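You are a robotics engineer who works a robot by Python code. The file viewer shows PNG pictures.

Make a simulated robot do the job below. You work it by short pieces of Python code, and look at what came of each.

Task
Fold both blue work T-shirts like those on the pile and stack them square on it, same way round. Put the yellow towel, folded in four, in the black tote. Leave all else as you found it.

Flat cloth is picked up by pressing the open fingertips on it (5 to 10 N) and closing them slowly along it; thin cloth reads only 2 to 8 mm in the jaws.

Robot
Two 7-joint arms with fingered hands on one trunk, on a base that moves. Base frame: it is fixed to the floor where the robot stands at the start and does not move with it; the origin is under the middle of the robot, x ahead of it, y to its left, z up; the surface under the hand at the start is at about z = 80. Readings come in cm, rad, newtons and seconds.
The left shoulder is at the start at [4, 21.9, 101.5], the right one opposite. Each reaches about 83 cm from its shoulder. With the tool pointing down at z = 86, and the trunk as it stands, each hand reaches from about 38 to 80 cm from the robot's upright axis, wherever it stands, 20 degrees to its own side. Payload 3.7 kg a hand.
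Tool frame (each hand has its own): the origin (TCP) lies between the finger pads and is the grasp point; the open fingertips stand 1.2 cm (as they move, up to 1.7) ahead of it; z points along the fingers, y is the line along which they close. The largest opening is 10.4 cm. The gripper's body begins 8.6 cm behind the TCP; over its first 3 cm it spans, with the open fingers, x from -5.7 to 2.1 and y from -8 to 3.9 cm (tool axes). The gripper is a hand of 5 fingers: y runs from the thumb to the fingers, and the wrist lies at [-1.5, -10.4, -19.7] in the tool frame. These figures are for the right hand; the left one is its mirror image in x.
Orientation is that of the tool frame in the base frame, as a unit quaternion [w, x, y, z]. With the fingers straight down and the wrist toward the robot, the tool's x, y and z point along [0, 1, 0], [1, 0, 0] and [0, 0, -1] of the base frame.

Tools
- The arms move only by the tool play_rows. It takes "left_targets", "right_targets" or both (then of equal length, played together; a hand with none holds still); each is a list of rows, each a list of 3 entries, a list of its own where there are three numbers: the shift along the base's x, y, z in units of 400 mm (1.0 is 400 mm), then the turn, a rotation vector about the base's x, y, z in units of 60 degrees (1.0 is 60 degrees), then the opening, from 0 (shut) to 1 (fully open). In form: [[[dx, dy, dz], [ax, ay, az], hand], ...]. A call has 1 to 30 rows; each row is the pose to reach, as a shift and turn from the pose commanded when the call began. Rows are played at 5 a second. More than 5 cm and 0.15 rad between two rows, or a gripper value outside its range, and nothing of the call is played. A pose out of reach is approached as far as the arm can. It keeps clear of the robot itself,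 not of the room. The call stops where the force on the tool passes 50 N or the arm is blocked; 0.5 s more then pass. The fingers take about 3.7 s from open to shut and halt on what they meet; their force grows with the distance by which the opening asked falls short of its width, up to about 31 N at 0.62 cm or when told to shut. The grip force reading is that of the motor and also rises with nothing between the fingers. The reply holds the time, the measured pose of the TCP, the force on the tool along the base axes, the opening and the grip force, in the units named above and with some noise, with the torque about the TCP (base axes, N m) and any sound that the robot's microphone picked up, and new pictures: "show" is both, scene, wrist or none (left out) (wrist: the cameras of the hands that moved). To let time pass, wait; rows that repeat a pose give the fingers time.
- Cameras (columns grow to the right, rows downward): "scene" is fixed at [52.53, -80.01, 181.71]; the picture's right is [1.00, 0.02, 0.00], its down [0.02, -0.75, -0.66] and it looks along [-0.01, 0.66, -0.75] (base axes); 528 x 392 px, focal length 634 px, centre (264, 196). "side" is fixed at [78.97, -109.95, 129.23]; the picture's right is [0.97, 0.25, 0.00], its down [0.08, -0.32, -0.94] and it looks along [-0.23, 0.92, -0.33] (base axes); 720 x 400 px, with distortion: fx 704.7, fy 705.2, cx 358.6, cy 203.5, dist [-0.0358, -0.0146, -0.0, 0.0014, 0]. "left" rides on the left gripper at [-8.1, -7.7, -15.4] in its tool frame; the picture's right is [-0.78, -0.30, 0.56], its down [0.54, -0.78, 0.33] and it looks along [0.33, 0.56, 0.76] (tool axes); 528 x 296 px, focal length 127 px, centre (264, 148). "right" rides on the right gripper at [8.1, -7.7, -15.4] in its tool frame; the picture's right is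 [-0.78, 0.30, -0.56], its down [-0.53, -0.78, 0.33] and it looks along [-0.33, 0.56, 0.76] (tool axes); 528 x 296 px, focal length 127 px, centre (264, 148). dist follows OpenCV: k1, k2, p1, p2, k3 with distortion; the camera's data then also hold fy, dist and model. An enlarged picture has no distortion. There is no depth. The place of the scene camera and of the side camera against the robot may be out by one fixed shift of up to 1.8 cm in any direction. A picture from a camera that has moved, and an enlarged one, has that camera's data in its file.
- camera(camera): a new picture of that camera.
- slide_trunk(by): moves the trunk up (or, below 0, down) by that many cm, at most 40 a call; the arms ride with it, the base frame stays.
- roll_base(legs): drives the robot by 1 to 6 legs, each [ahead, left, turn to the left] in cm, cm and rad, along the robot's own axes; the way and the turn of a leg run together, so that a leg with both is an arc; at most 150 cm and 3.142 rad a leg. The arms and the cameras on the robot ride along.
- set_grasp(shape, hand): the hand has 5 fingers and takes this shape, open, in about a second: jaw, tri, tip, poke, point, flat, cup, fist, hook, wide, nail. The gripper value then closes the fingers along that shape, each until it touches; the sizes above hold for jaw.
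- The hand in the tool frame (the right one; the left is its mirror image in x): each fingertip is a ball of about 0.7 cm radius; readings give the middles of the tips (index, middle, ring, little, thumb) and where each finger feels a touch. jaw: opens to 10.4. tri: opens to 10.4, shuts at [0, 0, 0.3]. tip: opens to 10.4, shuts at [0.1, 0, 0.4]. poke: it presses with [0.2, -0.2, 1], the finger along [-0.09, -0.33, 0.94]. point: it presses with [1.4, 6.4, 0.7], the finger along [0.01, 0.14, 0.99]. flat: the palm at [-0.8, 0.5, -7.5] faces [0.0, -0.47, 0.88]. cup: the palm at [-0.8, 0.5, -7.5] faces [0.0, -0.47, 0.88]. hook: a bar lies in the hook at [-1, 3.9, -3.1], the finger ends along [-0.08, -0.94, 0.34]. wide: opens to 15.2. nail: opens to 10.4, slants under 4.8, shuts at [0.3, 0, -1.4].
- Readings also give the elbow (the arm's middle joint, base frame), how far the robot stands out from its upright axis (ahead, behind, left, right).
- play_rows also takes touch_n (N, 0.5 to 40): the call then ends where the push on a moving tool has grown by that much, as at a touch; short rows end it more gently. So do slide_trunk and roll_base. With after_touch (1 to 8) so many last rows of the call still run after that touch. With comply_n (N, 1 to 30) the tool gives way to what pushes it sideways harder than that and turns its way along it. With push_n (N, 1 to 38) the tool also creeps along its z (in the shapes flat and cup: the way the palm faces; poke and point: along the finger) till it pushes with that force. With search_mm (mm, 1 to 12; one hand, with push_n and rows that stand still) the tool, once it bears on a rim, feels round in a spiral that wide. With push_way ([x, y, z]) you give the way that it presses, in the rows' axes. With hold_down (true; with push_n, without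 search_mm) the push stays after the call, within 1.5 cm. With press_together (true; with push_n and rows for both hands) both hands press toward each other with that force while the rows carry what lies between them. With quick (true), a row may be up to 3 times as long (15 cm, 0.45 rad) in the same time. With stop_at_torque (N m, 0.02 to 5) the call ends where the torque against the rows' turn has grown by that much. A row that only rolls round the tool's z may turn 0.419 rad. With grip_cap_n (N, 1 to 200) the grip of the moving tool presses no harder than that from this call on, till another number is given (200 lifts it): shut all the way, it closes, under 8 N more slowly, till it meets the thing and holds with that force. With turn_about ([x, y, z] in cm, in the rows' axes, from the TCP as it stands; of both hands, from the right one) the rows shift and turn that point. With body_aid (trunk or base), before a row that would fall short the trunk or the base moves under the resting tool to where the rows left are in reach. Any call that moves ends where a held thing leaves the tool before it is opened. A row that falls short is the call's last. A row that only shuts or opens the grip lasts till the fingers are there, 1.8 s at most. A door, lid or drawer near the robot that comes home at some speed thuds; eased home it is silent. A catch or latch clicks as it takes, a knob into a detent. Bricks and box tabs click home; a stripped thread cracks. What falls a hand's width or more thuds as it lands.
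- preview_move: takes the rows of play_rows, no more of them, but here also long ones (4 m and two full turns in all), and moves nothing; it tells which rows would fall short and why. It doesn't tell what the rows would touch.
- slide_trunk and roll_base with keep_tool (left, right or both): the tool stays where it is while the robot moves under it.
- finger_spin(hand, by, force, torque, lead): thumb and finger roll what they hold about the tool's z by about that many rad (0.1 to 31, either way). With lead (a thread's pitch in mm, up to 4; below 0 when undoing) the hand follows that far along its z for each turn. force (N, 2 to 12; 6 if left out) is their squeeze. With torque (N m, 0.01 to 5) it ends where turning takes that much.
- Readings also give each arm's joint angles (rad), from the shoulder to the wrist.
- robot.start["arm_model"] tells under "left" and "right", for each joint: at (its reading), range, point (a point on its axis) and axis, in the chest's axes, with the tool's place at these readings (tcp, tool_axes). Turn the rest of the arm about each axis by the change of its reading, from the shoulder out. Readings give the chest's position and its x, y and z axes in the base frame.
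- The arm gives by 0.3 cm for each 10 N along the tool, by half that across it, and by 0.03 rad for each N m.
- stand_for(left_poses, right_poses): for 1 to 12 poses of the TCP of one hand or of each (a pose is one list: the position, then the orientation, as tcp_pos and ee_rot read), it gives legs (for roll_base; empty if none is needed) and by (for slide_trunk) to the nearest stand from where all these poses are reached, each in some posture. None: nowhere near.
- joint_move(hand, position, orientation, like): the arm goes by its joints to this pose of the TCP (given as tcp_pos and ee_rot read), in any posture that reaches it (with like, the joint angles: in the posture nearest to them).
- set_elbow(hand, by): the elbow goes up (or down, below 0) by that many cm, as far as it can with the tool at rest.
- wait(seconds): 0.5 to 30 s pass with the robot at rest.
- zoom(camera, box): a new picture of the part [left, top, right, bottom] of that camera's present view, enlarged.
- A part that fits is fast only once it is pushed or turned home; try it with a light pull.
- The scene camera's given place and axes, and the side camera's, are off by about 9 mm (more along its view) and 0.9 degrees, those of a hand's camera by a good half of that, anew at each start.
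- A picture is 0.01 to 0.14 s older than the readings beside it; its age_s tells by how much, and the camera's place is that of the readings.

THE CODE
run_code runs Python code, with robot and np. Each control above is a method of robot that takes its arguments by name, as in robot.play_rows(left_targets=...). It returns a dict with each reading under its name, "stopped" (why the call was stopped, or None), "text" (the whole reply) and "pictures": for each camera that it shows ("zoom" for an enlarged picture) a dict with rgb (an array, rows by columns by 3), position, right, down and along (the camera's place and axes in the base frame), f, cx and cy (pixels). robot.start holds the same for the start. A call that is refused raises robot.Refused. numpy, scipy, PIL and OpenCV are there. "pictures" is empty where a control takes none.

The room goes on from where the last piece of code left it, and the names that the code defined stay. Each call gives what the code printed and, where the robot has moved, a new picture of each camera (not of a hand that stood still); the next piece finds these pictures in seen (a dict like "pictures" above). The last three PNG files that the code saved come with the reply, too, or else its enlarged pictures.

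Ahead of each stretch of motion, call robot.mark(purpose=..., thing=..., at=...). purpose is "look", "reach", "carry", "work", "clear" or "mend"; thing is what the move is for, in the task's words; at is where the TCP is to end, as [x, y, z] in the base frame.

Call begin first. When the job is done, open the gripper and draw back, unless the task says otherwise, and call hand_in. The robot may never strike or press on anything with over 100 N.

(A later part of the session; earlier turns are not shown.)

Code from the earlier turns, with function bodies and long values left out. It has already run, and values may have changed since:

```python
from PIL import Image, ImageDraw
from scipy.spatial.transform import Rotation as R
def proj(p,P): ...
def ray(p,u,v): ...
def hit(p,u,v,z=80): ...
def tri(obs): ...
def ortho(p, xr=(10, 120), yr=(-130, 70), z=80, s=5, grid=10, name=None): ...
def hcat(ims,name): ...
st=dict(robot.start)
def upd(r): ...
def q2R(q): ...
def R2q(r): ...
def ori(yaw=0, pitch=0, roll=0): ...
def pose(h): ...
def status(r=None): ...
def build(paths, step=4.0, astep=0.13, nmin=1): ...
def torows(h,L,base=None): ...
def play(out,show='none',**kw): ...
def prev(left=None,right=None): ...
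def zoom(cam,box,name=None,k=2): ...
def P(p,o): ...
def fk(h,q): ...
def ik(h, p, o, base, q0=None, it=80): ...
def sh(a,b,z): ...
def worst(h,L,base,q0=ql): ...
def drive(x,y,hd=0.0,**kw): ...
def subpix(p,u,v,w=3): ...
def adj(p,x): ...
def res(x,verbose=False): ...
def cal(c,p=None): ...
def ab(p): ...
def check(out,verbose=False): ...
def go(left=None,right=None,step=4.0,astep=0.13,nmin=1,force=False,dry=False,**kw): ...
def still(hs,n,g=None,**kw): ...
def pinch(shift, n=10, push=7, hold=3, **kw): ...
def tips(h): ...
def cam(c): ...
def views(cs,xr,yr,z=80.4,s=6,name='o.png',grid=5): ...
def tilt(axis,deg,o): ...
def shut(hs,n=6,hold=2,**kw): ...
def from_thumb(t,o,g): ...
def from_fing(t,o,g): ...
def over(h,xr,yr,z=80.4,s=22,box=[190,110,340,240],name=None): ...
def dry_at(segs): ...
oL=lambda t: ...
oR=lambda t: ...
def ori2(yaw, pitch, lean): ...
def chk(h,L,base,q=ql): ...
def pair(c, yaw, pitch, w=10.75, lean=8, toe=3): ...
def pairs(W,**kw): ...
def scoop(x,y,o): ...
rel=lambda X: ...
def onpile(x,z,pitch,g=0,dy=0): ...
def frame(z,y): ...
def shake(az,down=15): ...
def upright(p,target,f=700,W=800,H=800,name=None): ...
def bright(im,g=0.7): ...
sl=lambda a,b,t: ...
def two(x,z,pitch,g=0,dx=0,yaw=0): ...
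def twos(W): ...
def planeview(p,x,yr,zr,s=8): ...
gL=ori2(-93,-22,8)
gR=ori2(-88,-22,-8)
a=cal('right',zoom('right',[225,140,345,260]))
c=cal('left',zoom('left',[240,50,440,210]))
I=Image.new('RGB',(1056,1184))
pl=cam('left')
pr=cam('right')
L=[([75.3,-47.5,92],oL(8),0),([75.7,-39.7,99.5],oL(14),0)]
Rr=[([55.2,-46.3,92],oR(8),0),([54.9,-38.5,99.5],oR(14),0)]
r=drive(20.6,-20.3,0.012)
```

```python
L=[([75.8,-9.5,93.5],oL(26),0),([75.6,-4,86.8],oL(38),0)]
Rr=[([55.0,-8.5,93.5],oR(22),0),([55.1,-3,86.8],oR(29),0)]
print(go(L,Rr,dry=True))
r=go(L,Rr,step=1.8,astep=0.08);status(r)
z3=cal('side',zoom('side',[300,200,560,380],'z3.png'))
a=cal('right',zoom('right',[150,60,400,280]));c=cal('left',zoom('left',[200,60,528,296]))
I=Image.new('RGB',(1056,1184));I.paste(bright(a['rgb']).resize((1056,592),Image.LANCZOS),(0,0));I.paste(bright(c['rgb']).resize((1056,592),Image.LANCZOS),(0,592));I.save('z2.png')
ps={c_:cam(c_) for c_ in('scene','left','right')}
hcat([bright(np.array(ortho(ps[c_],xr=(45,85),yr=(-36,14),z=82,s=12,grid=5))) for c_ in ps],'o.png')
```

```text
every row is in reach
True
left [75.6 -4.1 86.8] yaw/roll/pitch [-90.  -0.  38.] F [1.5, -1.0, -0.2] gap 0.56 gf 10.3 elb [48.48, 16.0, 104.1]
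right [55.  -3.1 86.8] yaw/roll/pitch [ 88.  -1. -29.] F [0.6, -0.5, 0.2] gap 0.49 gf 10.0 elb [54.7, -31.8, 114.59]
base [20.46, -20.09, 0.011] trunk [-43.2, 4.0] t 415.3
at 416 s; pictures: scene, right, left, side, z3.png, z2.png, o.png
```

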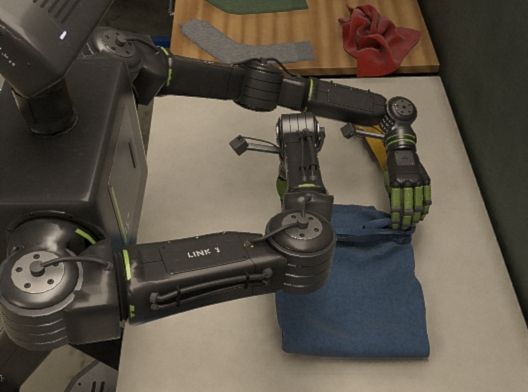

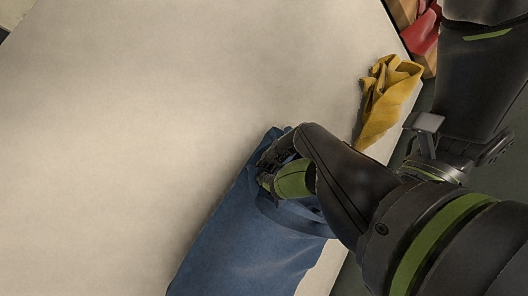

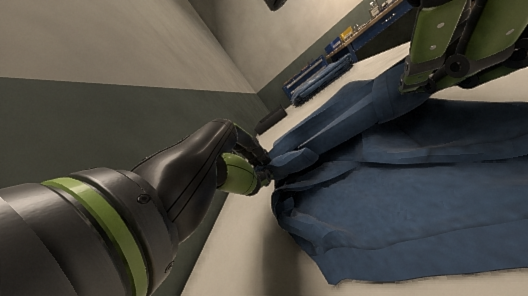

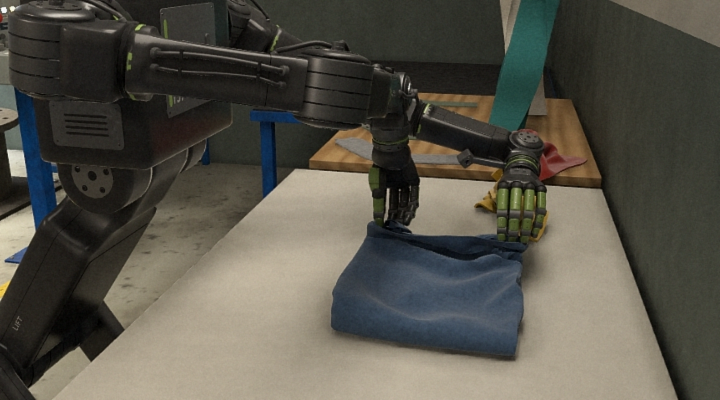

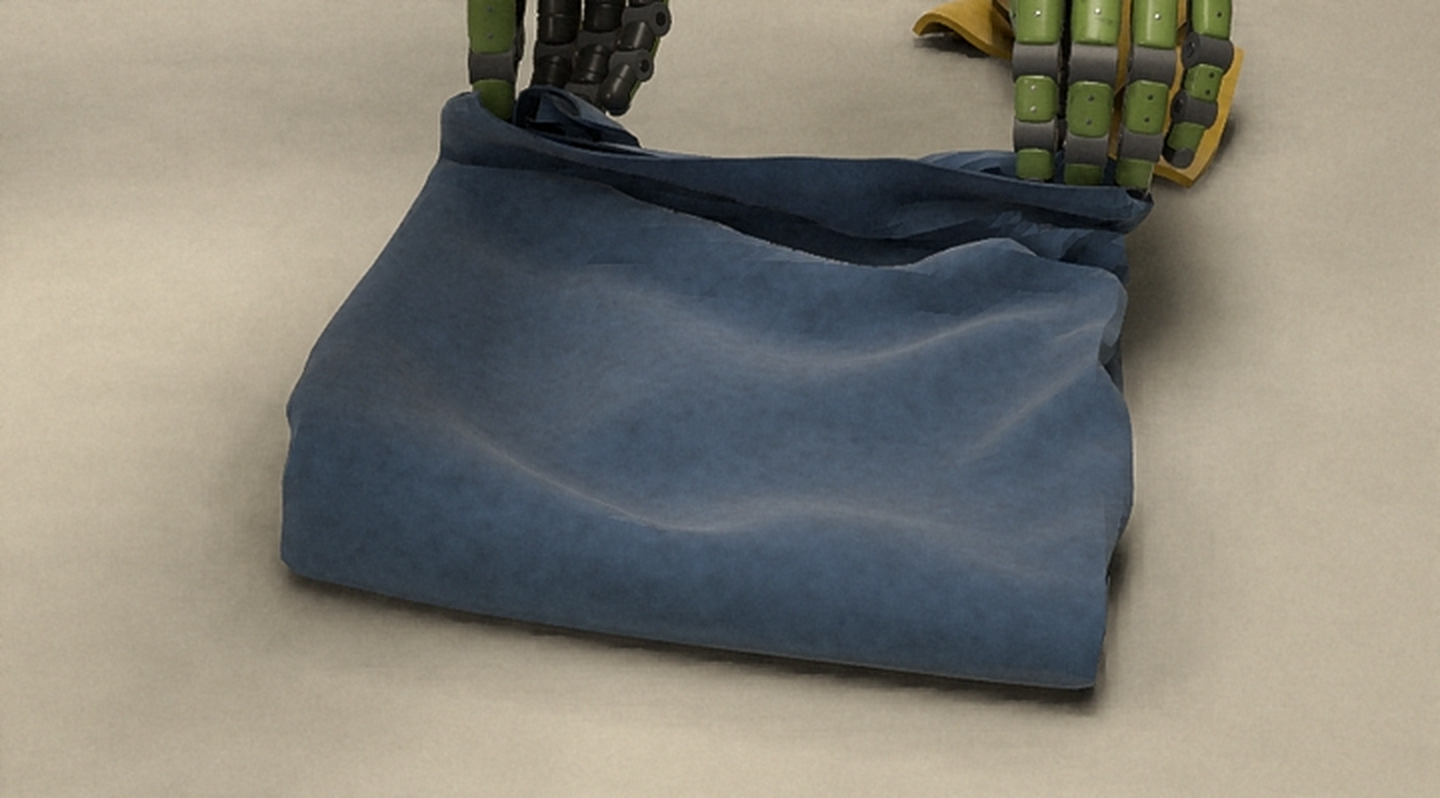

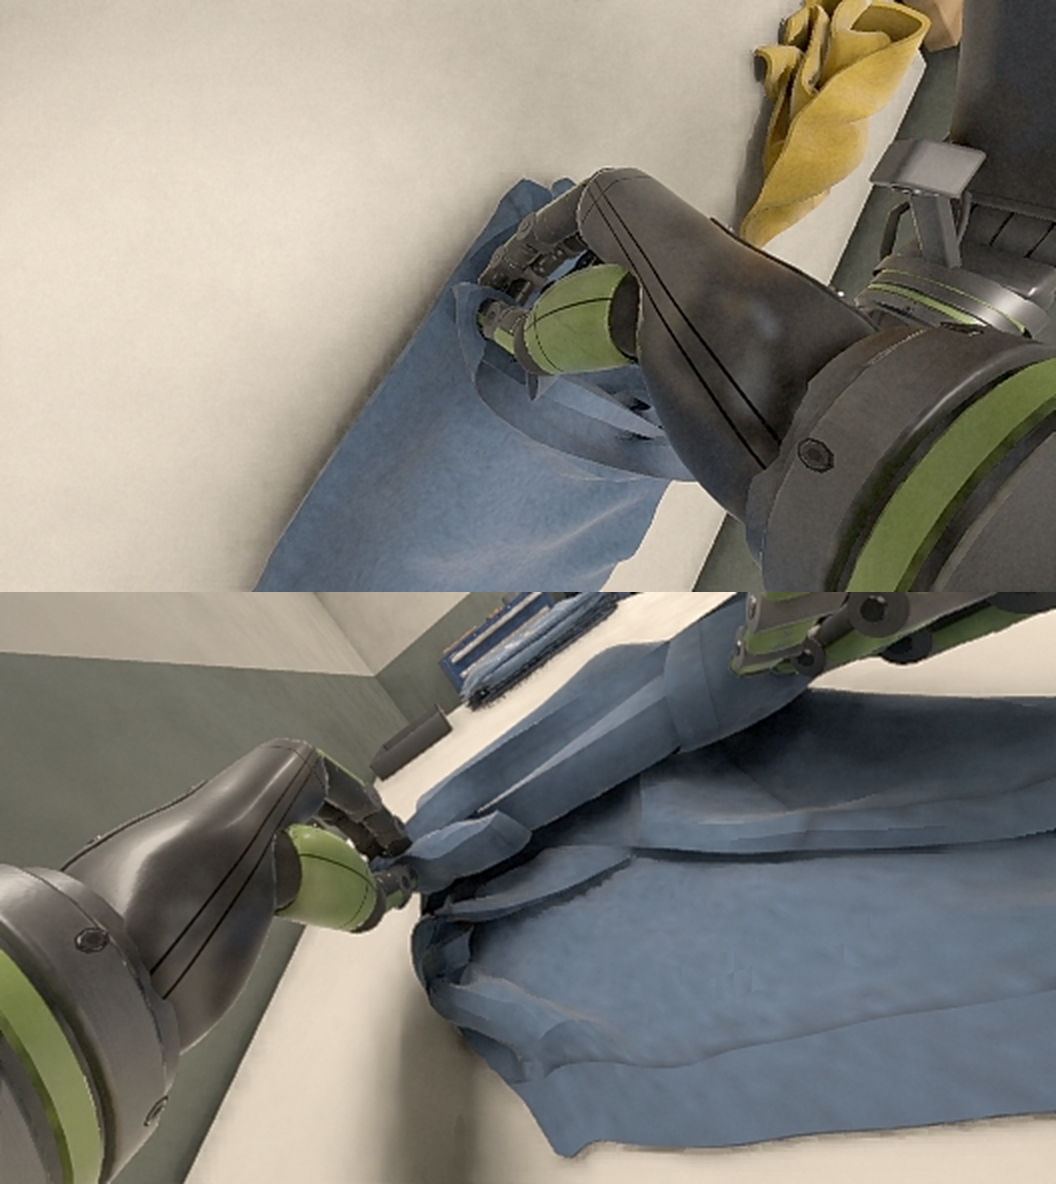

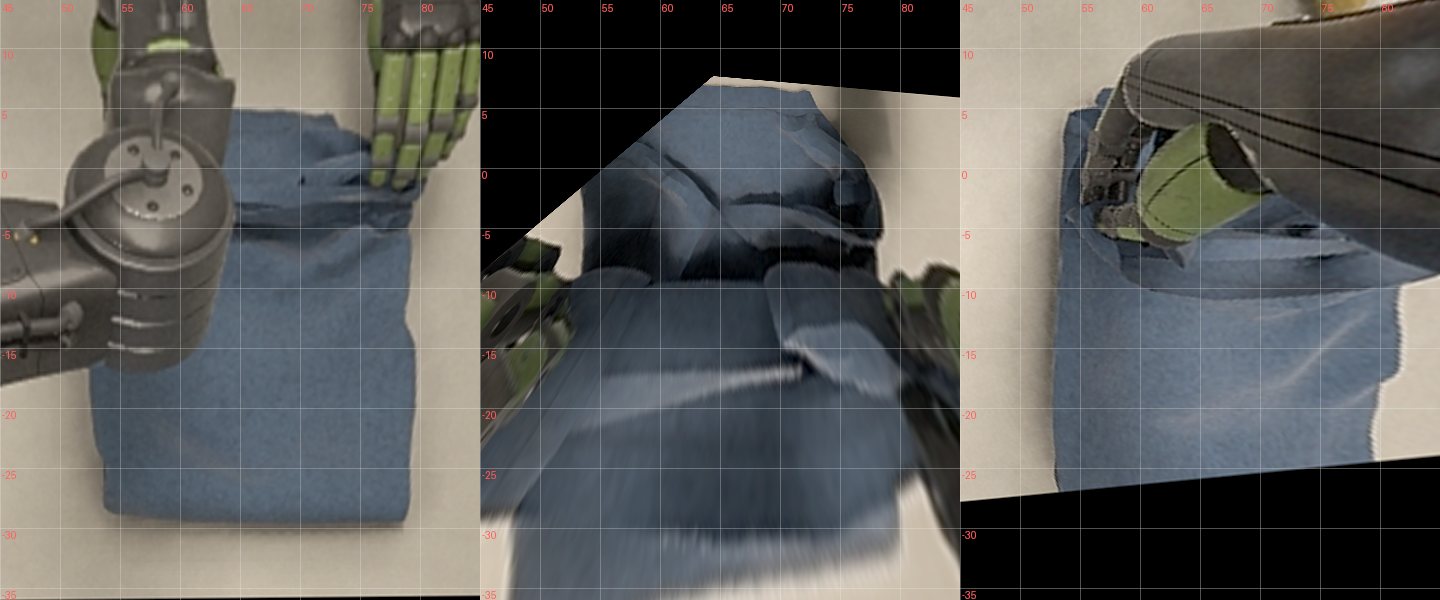

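```python
r=go([([75.6,-2.3,85.3],oL(42),0)],[([55.1,-1.4,85.3],oR(29),0)],step=1.2,astep=0.06)
robot.mark(purpose='clear',thing='second blue T-shirt',at=[75,2,93])
L=[([75.6,-2.0,85.3],oL(40),0.22),([75.6,2.5,85.2],oL(30),0.26),([75.5,5,85.8],oL(24),0.28),([75,4,92],oL(14),0.35)]
Rr=[([55.1,-1.1,85.3],oR(26),0.22),([55.1,3,85.2],oR(14),0.26),([55.1,5.5,85.8],oR(8),0.28),([54.5,4,92],oR(0),0.35)]
print(go(L,Rr,dry=True))
r=go(L,Rr,step=2,astep=0.1,nmin=2);status(r)
z3=cal('side',zoom('side',[300,200,560,380],'z3.png'))
ps={c_:cam(c_) for c_ in('scene','left','right')}
hcat([bright(np.array(ortho(ps[c_],xr=(45,85),yr=(-36,14),z=82,s=12,grid=5))) for c_ in ps],'o.png')
```

```text
every row is in reach
True
left [74.9  3.9 92. ] yaw/roll/pitch [-90.   0.  14.] F [0.4, -0.5, -0.6] gap 3.57 gf 0.1 elb [46.99, 22.4, 110.4]
right [54.6  4.  92.1] yaw/roll/pitch [88. -0.  0.] F [0.0, -0.3, 0.2] gap 3.74 gf 0.0 elb [54.69, -36.09, 110.09]
base [20.46, -20.09, 0.011] trunk [-43.2, 4.0] t 420.4
at 420 s; pictures: scene, right, left, side, z3.png, o.png
```

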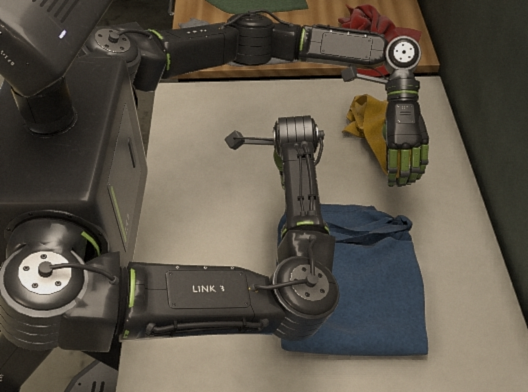

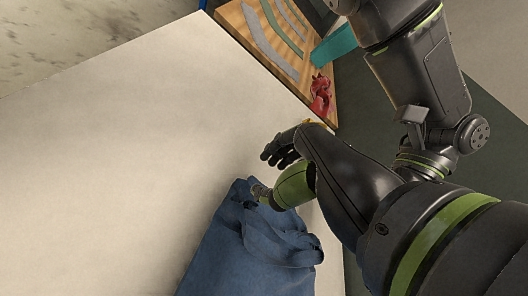

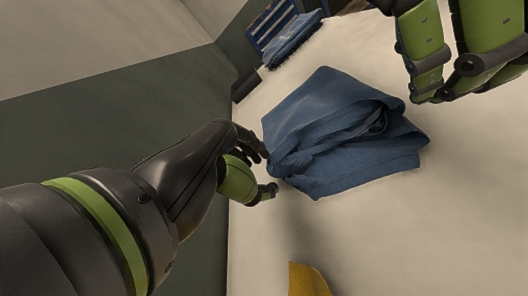

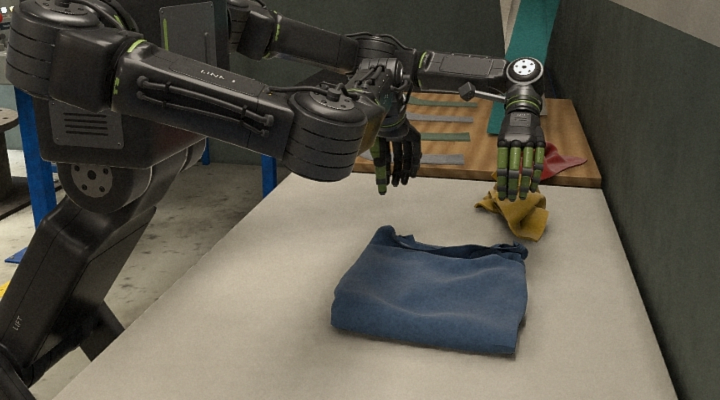

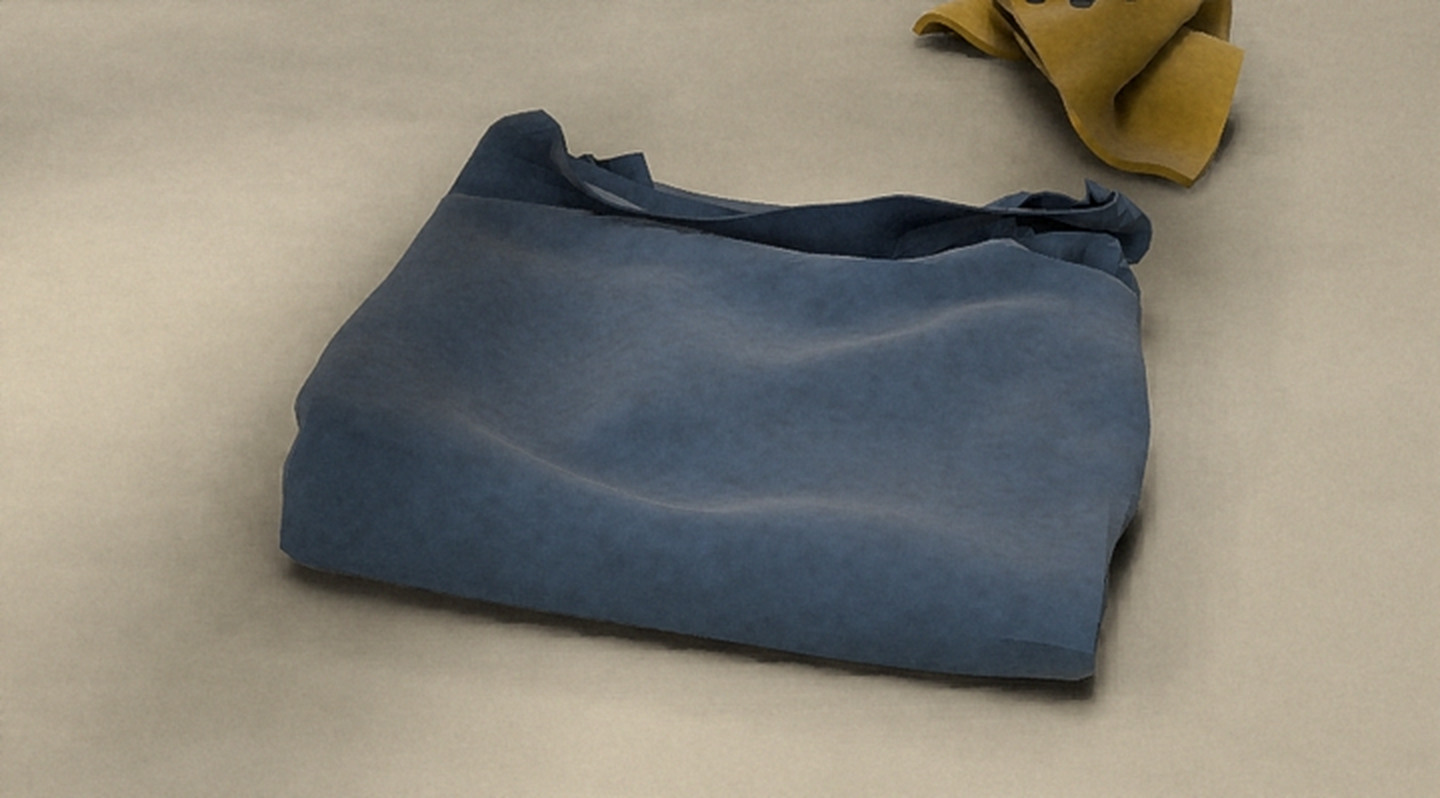

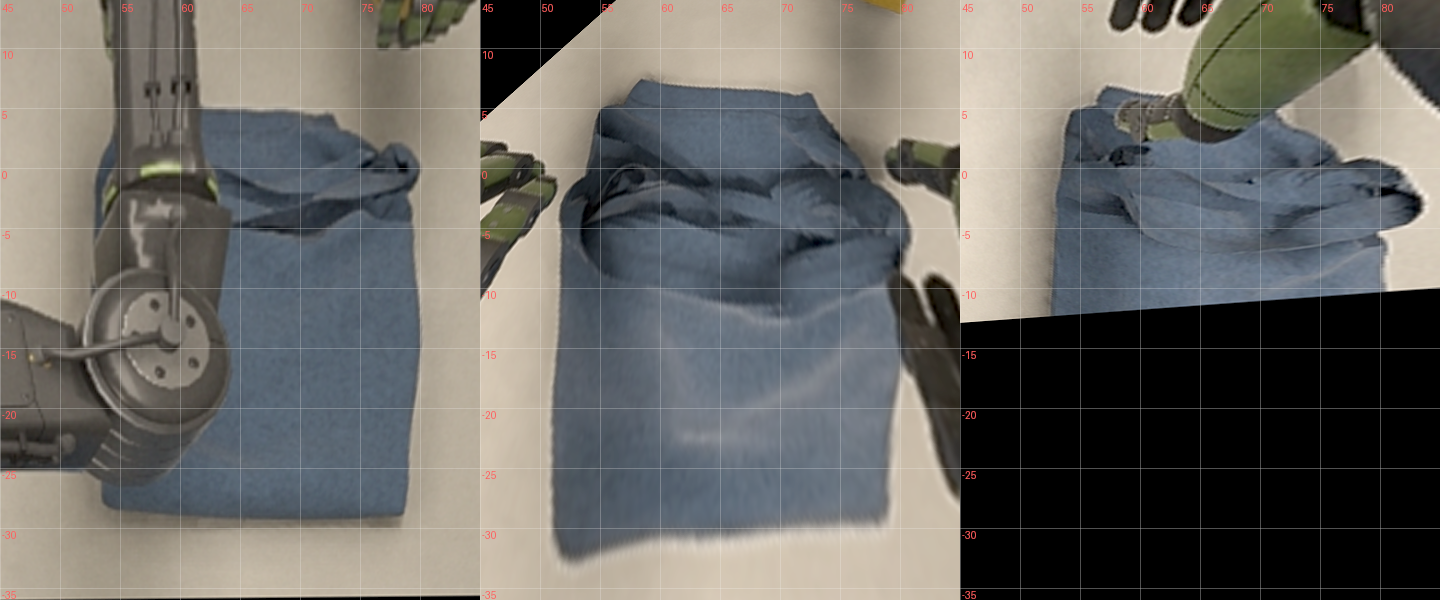

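```python
z1=cal('scene',zoom('scene',[310,190,440,280],'z1.png'))
a=cal('right',zoom('right',[200,170,340,290]));c=cal('left',zoom('left',[255,60,445,215]))
I=Image.new('RGB',(1056,1184));I.paste(bright(a['rgb']).resize((1056,592),Image.LANCZOS),(0,0));I.paste(bright(c['rgb']).resize((1056,592),Image.LANCZOS),(0,592));I.save('z2.png')
z3=cal('side',zoom('side',[360,210,540,290],'z3.png'))
```

```text
at 420 s; pictures: z1.png, z2.png, z3.png
```

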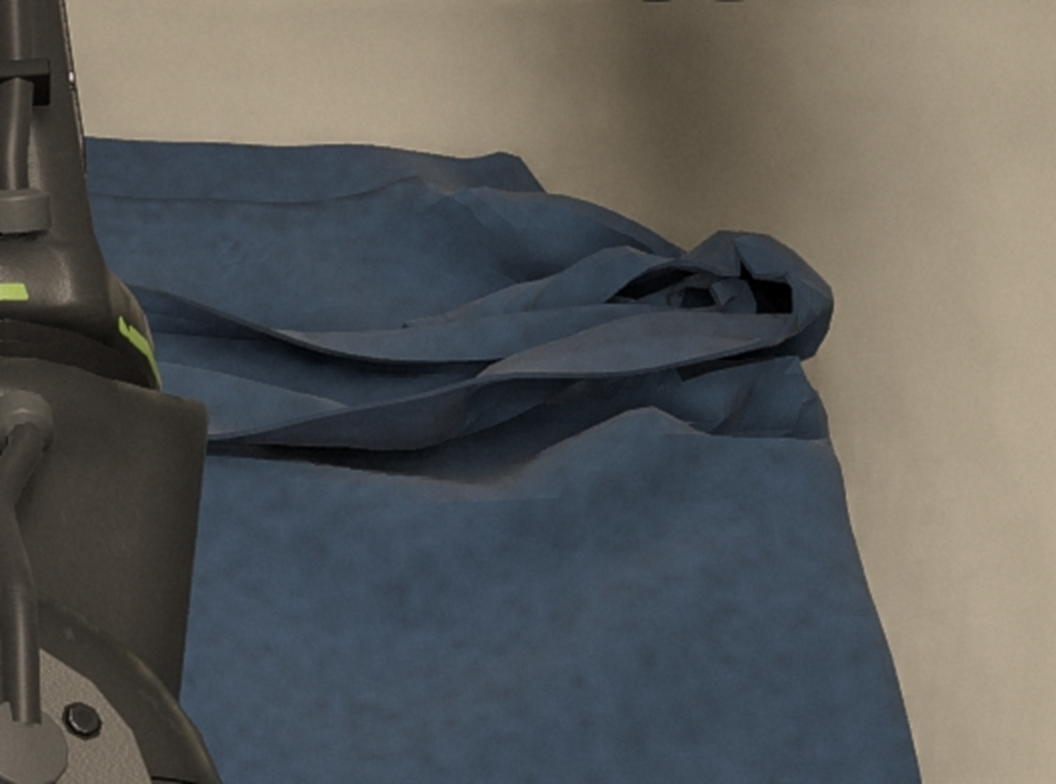

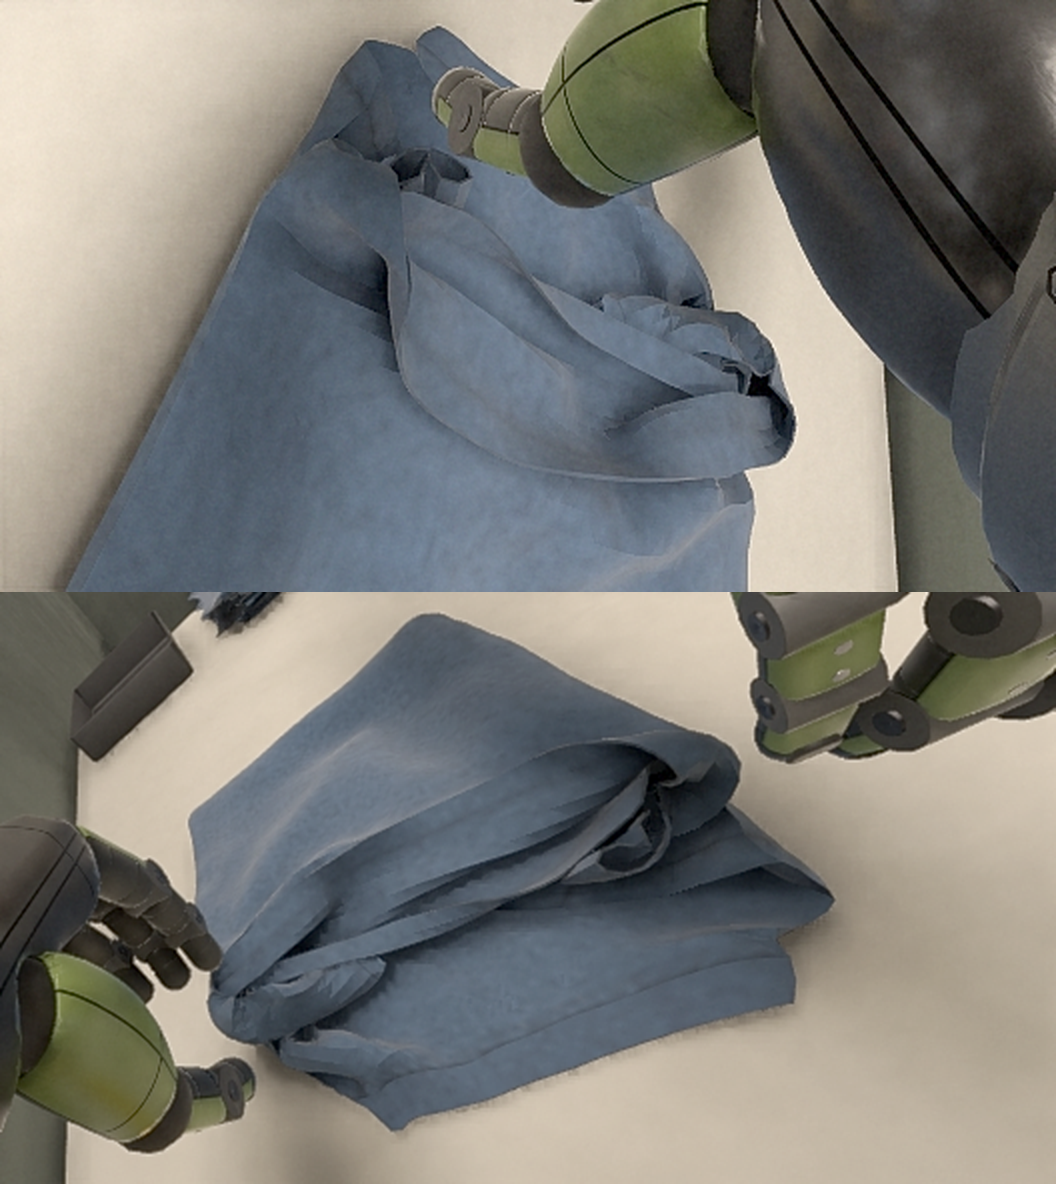

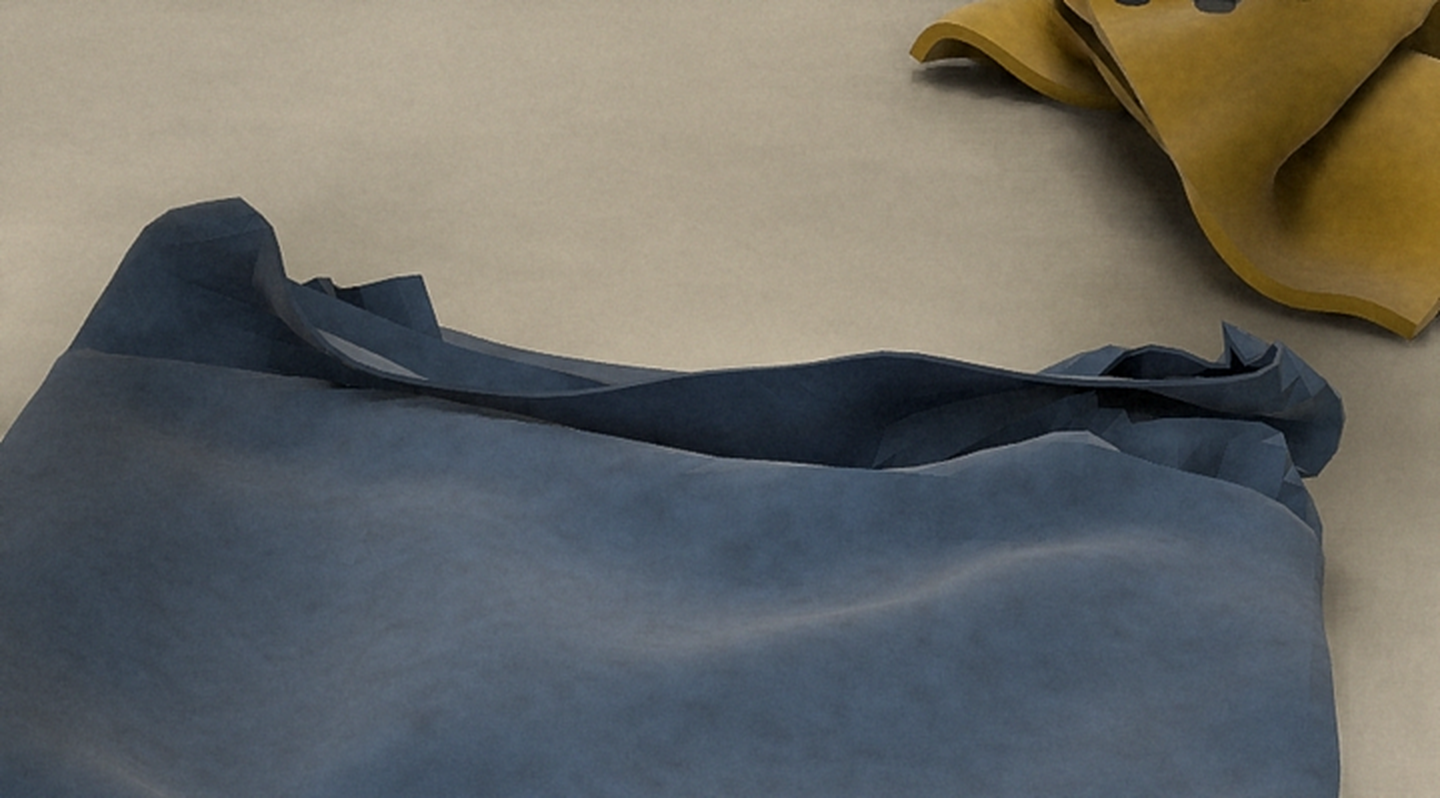

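```python
def curve_tri(pA,ptsA,pB,ptsB):
    # for each point of curve A find the point on polyline B whose rays meet best
    B=np.array(ptsB,float);T=np.concatenate([np.linspace(B[i],B[i+1],30) for i in range(len(B)-1)])
    out=[]
    for u,v in ptsA:
        rs=[tri([(pA,u/2,v/2),(pB,t[0]/2,t[1]/2)]) for t in T]
        k=int(np.argmin([x[1][0] for x in rs]));out.append((np.round(rs[k][0],1),round(rs[k][1][0],2)))
    return out
sideE=[(265,235),(278,300),(330,355),(400,382),(500,396),(600,390),(700,372),(880,353),(1000,372),(1120,384),(1250,374),(1278,348)]
rightE=[(405,255),(400,330),(408,385),(450,430),(520,463),(600,478),(700,478),(770,465),(793,432)]
for o in curve_tri(a,rightE,z3,sideE):print(o)
print()
for o in curve_tri(z1,[(215,438),(340,413),(480,377),(620,372),(760,345)],z3,sideE):print(o)
```

```text
(array([58. , -2.1, 84. ]), 0.0)
(array([57.8, -4.1, 85.6]), 0.0)
(array([57.8, -5.2, 87. ]), 0.0)
(array([61.1, -6.2, 84.8]), 0.0)
(array([64. , -6.6, 85. ]), 0.0)
(array([67. , -6.3, 85.7]), 0.02)
(array([71.6, -5.6, 86.1]), 0.0)
(array([76.1, -4.6, 85.8]), 0.0)
(array([77.8, -3.2, 85.8]), 0.01)

(array([64.1, -6.9, 85.2]), 0.0)
(array([67. , -6.6, 85.8]), 0.01)
(array([70.2, -5.9, 86.3]), 0.02)
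(array([73.6, -5.5, 86. ]), 0.0)
(array([77. , -4.7, 86.1]), 0.01)
at 420 s; pictures: none, as the robot has not moved
```

```python
robot.mark(purpose='mend',thing='second blue T-shirt, curled hem',at=[74,1,84.3])
gl=ori(-90,-8);gr=ori(88,12)
L=[([74.3,-3,91],ori(-90,0),0.3),(from_fing([73.8,-7.3,88],gl,0.28),gl,0.28),(from_fing([73.8,-7.0,85.6],gl,0.28),gl,0.28),(from_fing([73.8,-5.2,85.4],gl,0.1),gl,0.1),(from_fing([73.8,-5.0,85.4],gl,0.04),gl,0),(from_fing([73.8,-5.0,85.4],gl,0.04),gl,0)]
Rr=[([57,-3,91],ori(88,6),0.3),(from_thumb([58.8,-7.4,87.5],gr,0.28),gr,0.28),(from_thumb([58.8,-7.2,85.1],gr,0.28),gr,0.28),(from_thumb([58.8,-4.9,85.0],gr,0.1),gr,0.1),(from_thumb([58.8,-4.6,85.0],gr,0.04),gr,0),(from_thumb([58.8,-4.6,85.0],gr,0.04),gr,0)]
L2=[([74,-1.5,86.6],oL(8),0),([74.2,1.2,84.8],oL(22),0)];R2=[([58.6,-1,86.4],oR(6),0),([58.2,1.6,84.8],oR(18),0)]
print(go(L+L2,Rr+R2,dry=True))
r=go(L,Rr,step=2.2,astep=0.12,nmin=2,grip_cap_n=10);status(r)
r=go(L2,R2,step=1.0,astep=0.08);status(r)
z1=cal('scene',zoom('scene',[290,180,440,290],'z1.png'))
a=cal('right',zoom('right',[180,130,340,290]));c=cal('left',zoom('left',[240,60,480,240]))
I=Image.new('RGB',(1056,1184));I.paste(bright(a['rgb']).resize((1056,592),Image.LANCZOS),(0,0));I.paste(bright(c['rgb']).resize((1056,592),Image.LANCZOS),(0,592));I.save('z2.png')
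z3=cal('side',zoom('side',[320,200,560,370],'z3.png'))
```

```text
every row is in reach
True
STOPPED: stopped in row 12 (right hand): the held thing left the tool; the commanded pose is now the measured one
left [73.9 -4.  85.9] yaw/roll/pitch [-90.  -0.  -8.] F [-0.1, 0.7, -0.1] gap 0.42 gf 10.5 elb [50.09, 18.41, 110.3]
right [58.8 -3.7 85.5] yaw/roll/pitch [88.  0. 12.] F [0.4, -0.4, 0.4] gap 0.07 gf 0.1 elb [52.41, -46.5, 104.41]
base [20.46, -20.09, 0.011] trunk [-43.2, 4.0] t 424.0
left [74.2  1.2 84.8] yaw/roll/pitch [-90.   0.  22.] F [0.6, -0.7, -0.1] gap 0.32 gf 10.0 elb [46.8, 19.88, 105.7]
right [58.2  1.6 84.8] yaw/roll/pitch [ 88.  -1. -18.] F [0.1, -0.3, 0.1] gap 0.0 gf 2.6 elb [53.3, -31.21, 109.9]
base [20.46, -20.09, 0.011] trunk [-43.2, 4.0] t 427.0
at 431 s; pictures: scene, right, left, side, z1.png, z2.png, z3.png
```

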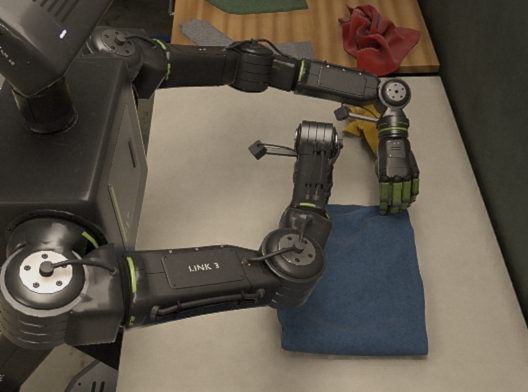

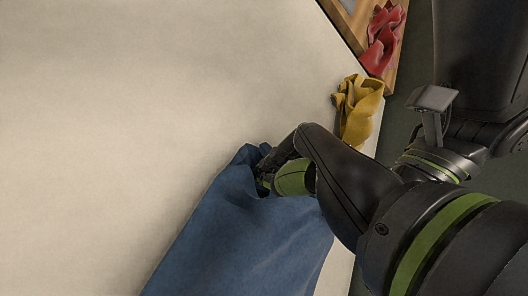

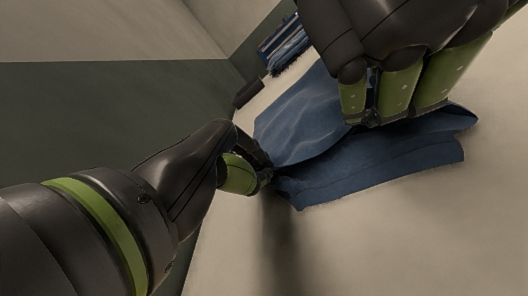

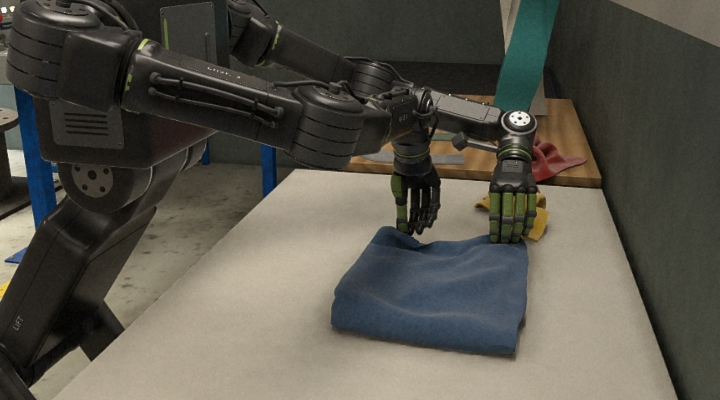

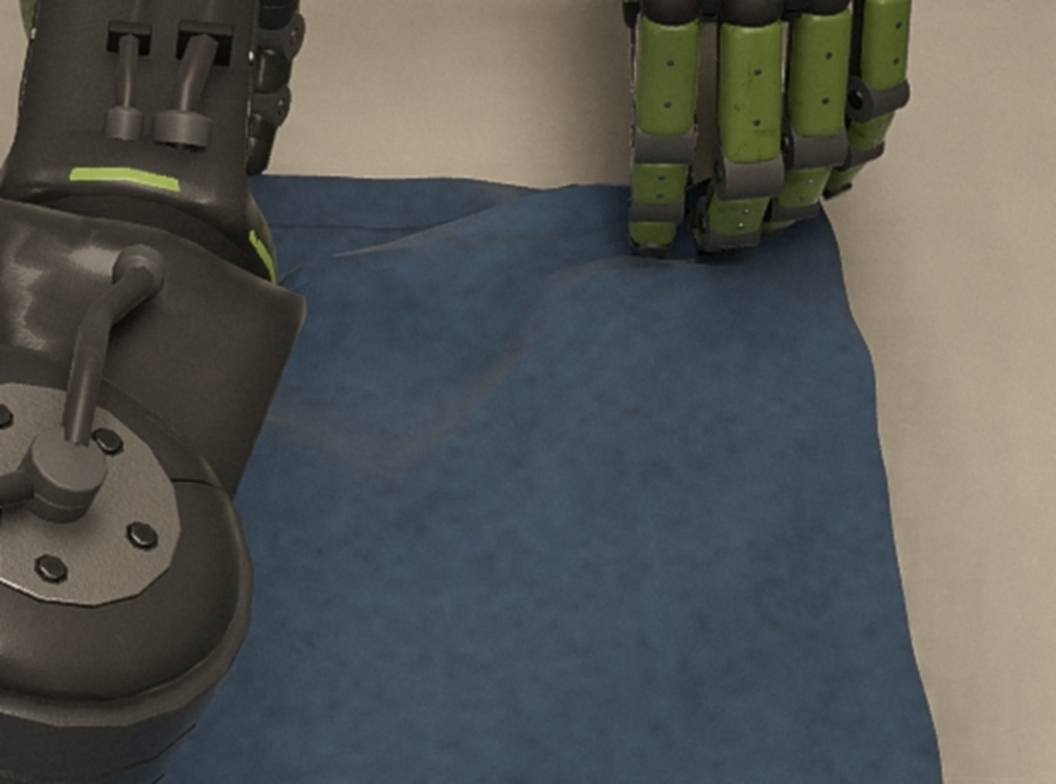

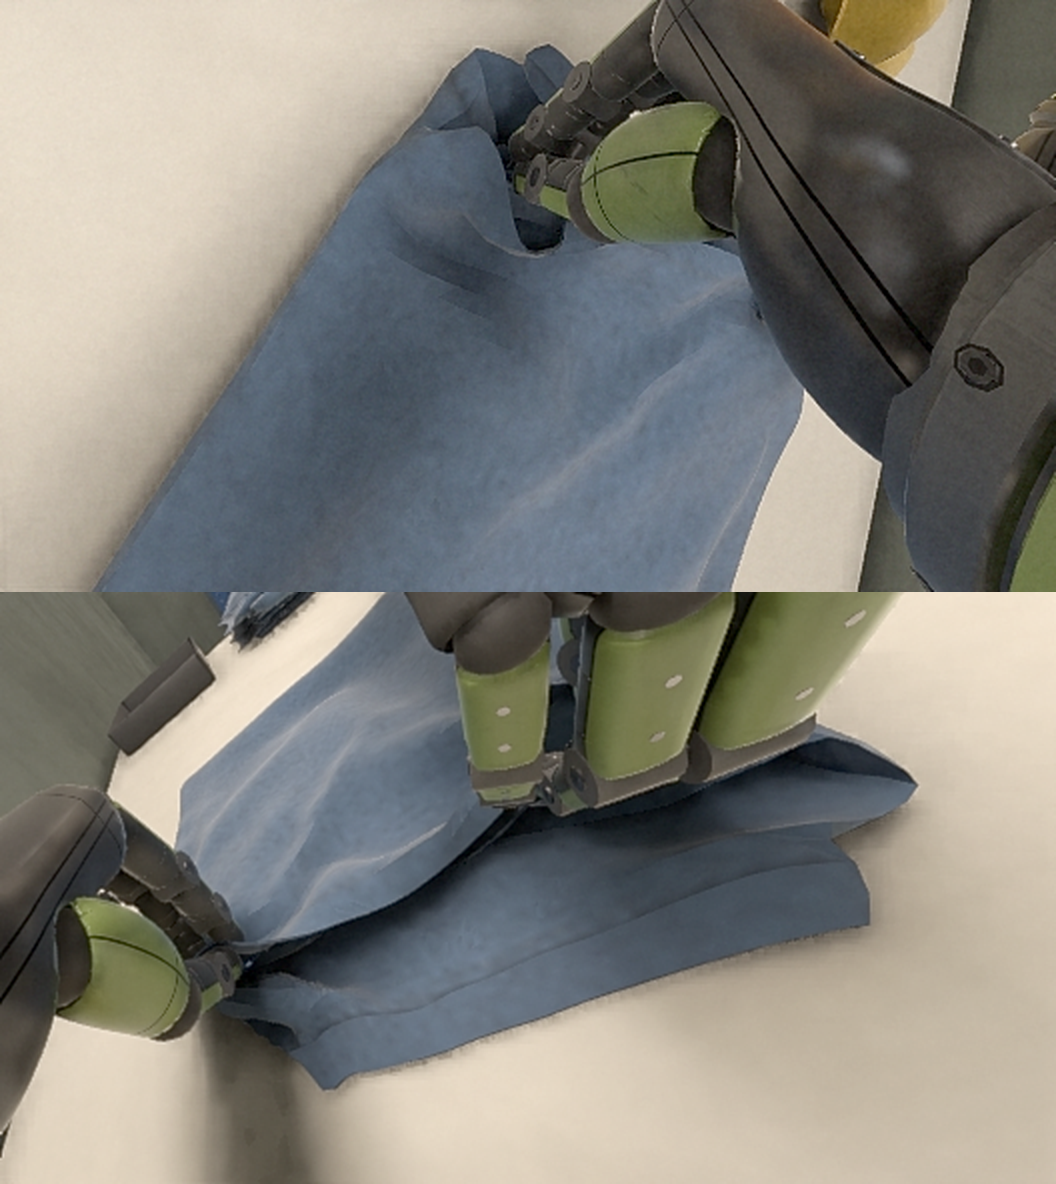

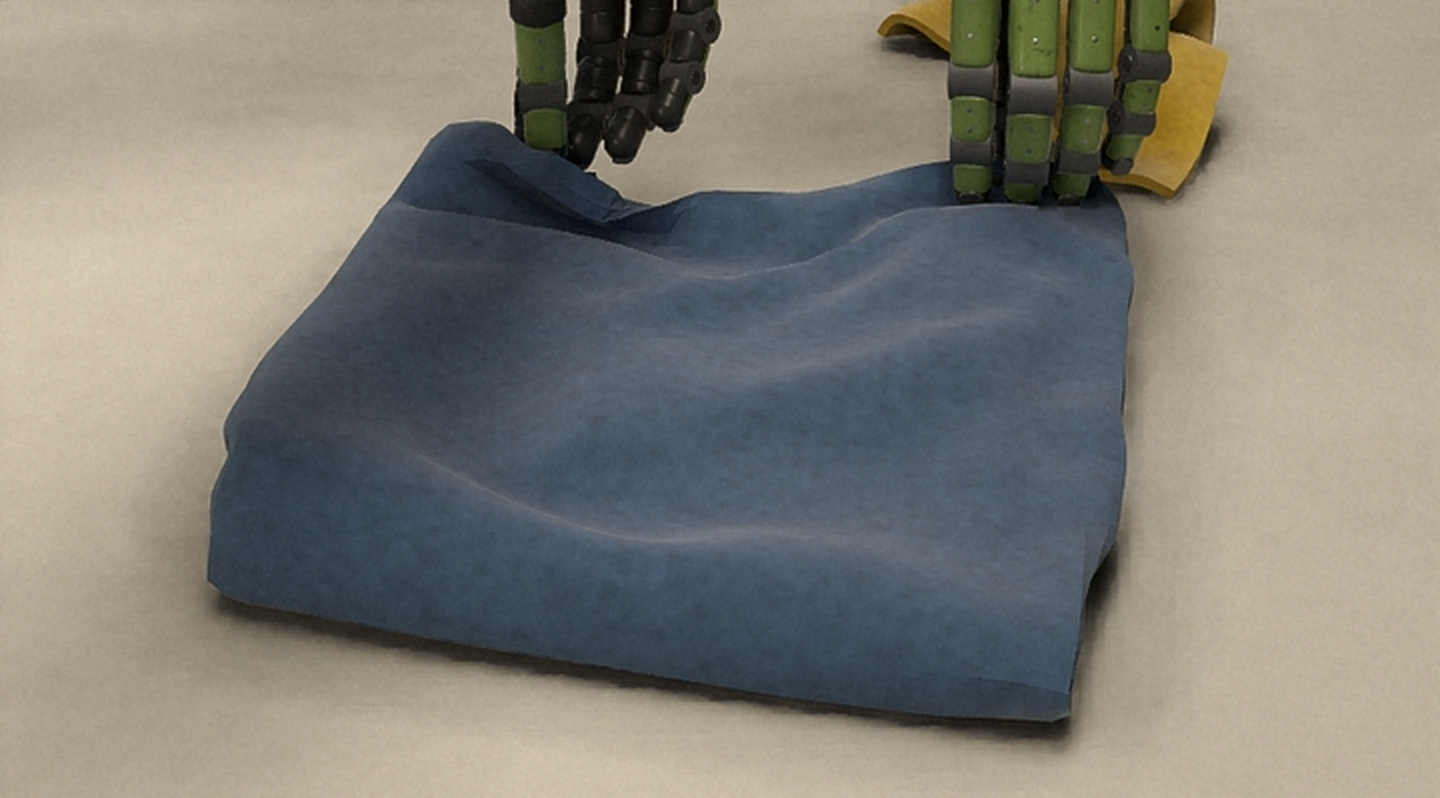

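```python
robot.mark(purpose='clear',thing='second blue T-shirt',at=[74,3,93])
L=[([74.2,2.2,84.3],oL(22),0),([74.2,2.4,84.3],oL(20),0.2),([74.2,5,85],oL(14),0.24),([74.2,3,93],oL(0),0.4),([74,-2,96],ori(-65,-12),0.47)]
Rr=[([58.2,2.2,85.3],oR(14),0.1),([58,2,87],oR(8),0.2),([57.5,0,90],ori(75,0),0.3),([57,-7,94],ori(20,0),0.4),([58,-17,96],ori(-45,-10),0.47)]
print(go(L,Rr,dry=True))
B=(20,-10,-0.55)
print(dry_at([(B,[w[:2] for w in scoop(76.1,-30,gL)][::2],[w[:2] for w in scoop(56.2,-30,gR)][::2])]))
```

```text
every row is in reach
True
every row is in reach
True
at 432 s; pictures: scene, side
```

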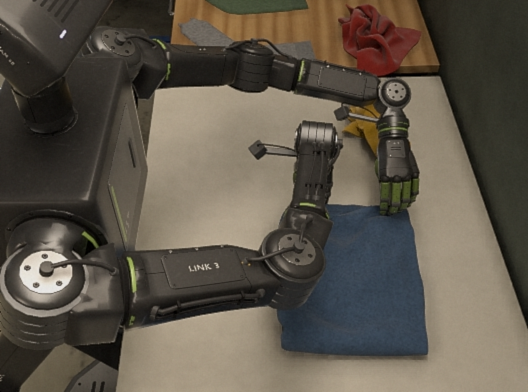

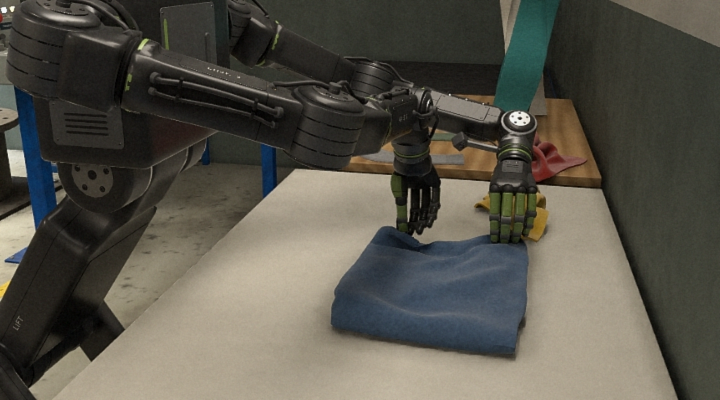

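```python
def rel(B,p,o):
    bx,by,bh=st['robot x, y, heading'];Q=R.from_euler('z',bh-B[2])
    return Q.apply(np.array(p,float)-[B[0],B[1],0])+[bx,by,0],Q*o
L[-1]=(*rel(B,[77,-27,94],gL),0.47);Rr[-1]=(*rel(B,[54.5,-27,94],gR),0.47)
r=go(L,Rr,step=3.5,astep=0.14,nmin=2);status(r)
robot.mark(purpose='reach',thing='second blue T-shirt, folded edge',at=[76,-27,82])
r=drive(*B);status(r)
z3=cal('side',zoom('side',[300,200,560,380],'z3.png'))
ps={c_:cam(c_) for c_ in('scene','left','right')}
hcat([bright(np.array(ortho(ps[c_],xr=(45,85),yr=(-36,14),z=82,s=12,grid=5))) for c_ in ps],'o.png')
```

```text
left [77.8 -4.2 94. ] yaw/roll/pitch [-61.  -8. -22.] F [0.8, 1.1, -0.5] gap 4.83 gf 0.0 elb [53.99, 13.01, 115.89]
right [ 58.6 -16.1  94. ] yaw/roll/pitch [-56.   8. -22.] F [0.1, -0.6, 0.2] gap 4.83 gf 0.1 elb [56.1, -46.12, 115.3]
base [20.46, -20.09, 0.011] trunk [-43.2, 4.0] t 439.9
left [ 76.9 -27.   94. ] yaw/roll/pitch [-93.  -8. -22.] F [1.2, 0.8, -0.5] gap 4.83 gf 0.1 elb [65.9, 0.18, 115.9]
right [ 54.3 -27.   94. ] yaw/roll/pitch [-88.   8. -22.] F [0.2, -0.4, 0.3] gap 4.83 gf 0.0 elb [36.1, -51.03, 115.29]
base [20.48, -9.74, -0.552] trunk [-43.2, 3.9] t 441.9
at 442 s; pictures: scene, right, left, side, z3.png, o.png
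```

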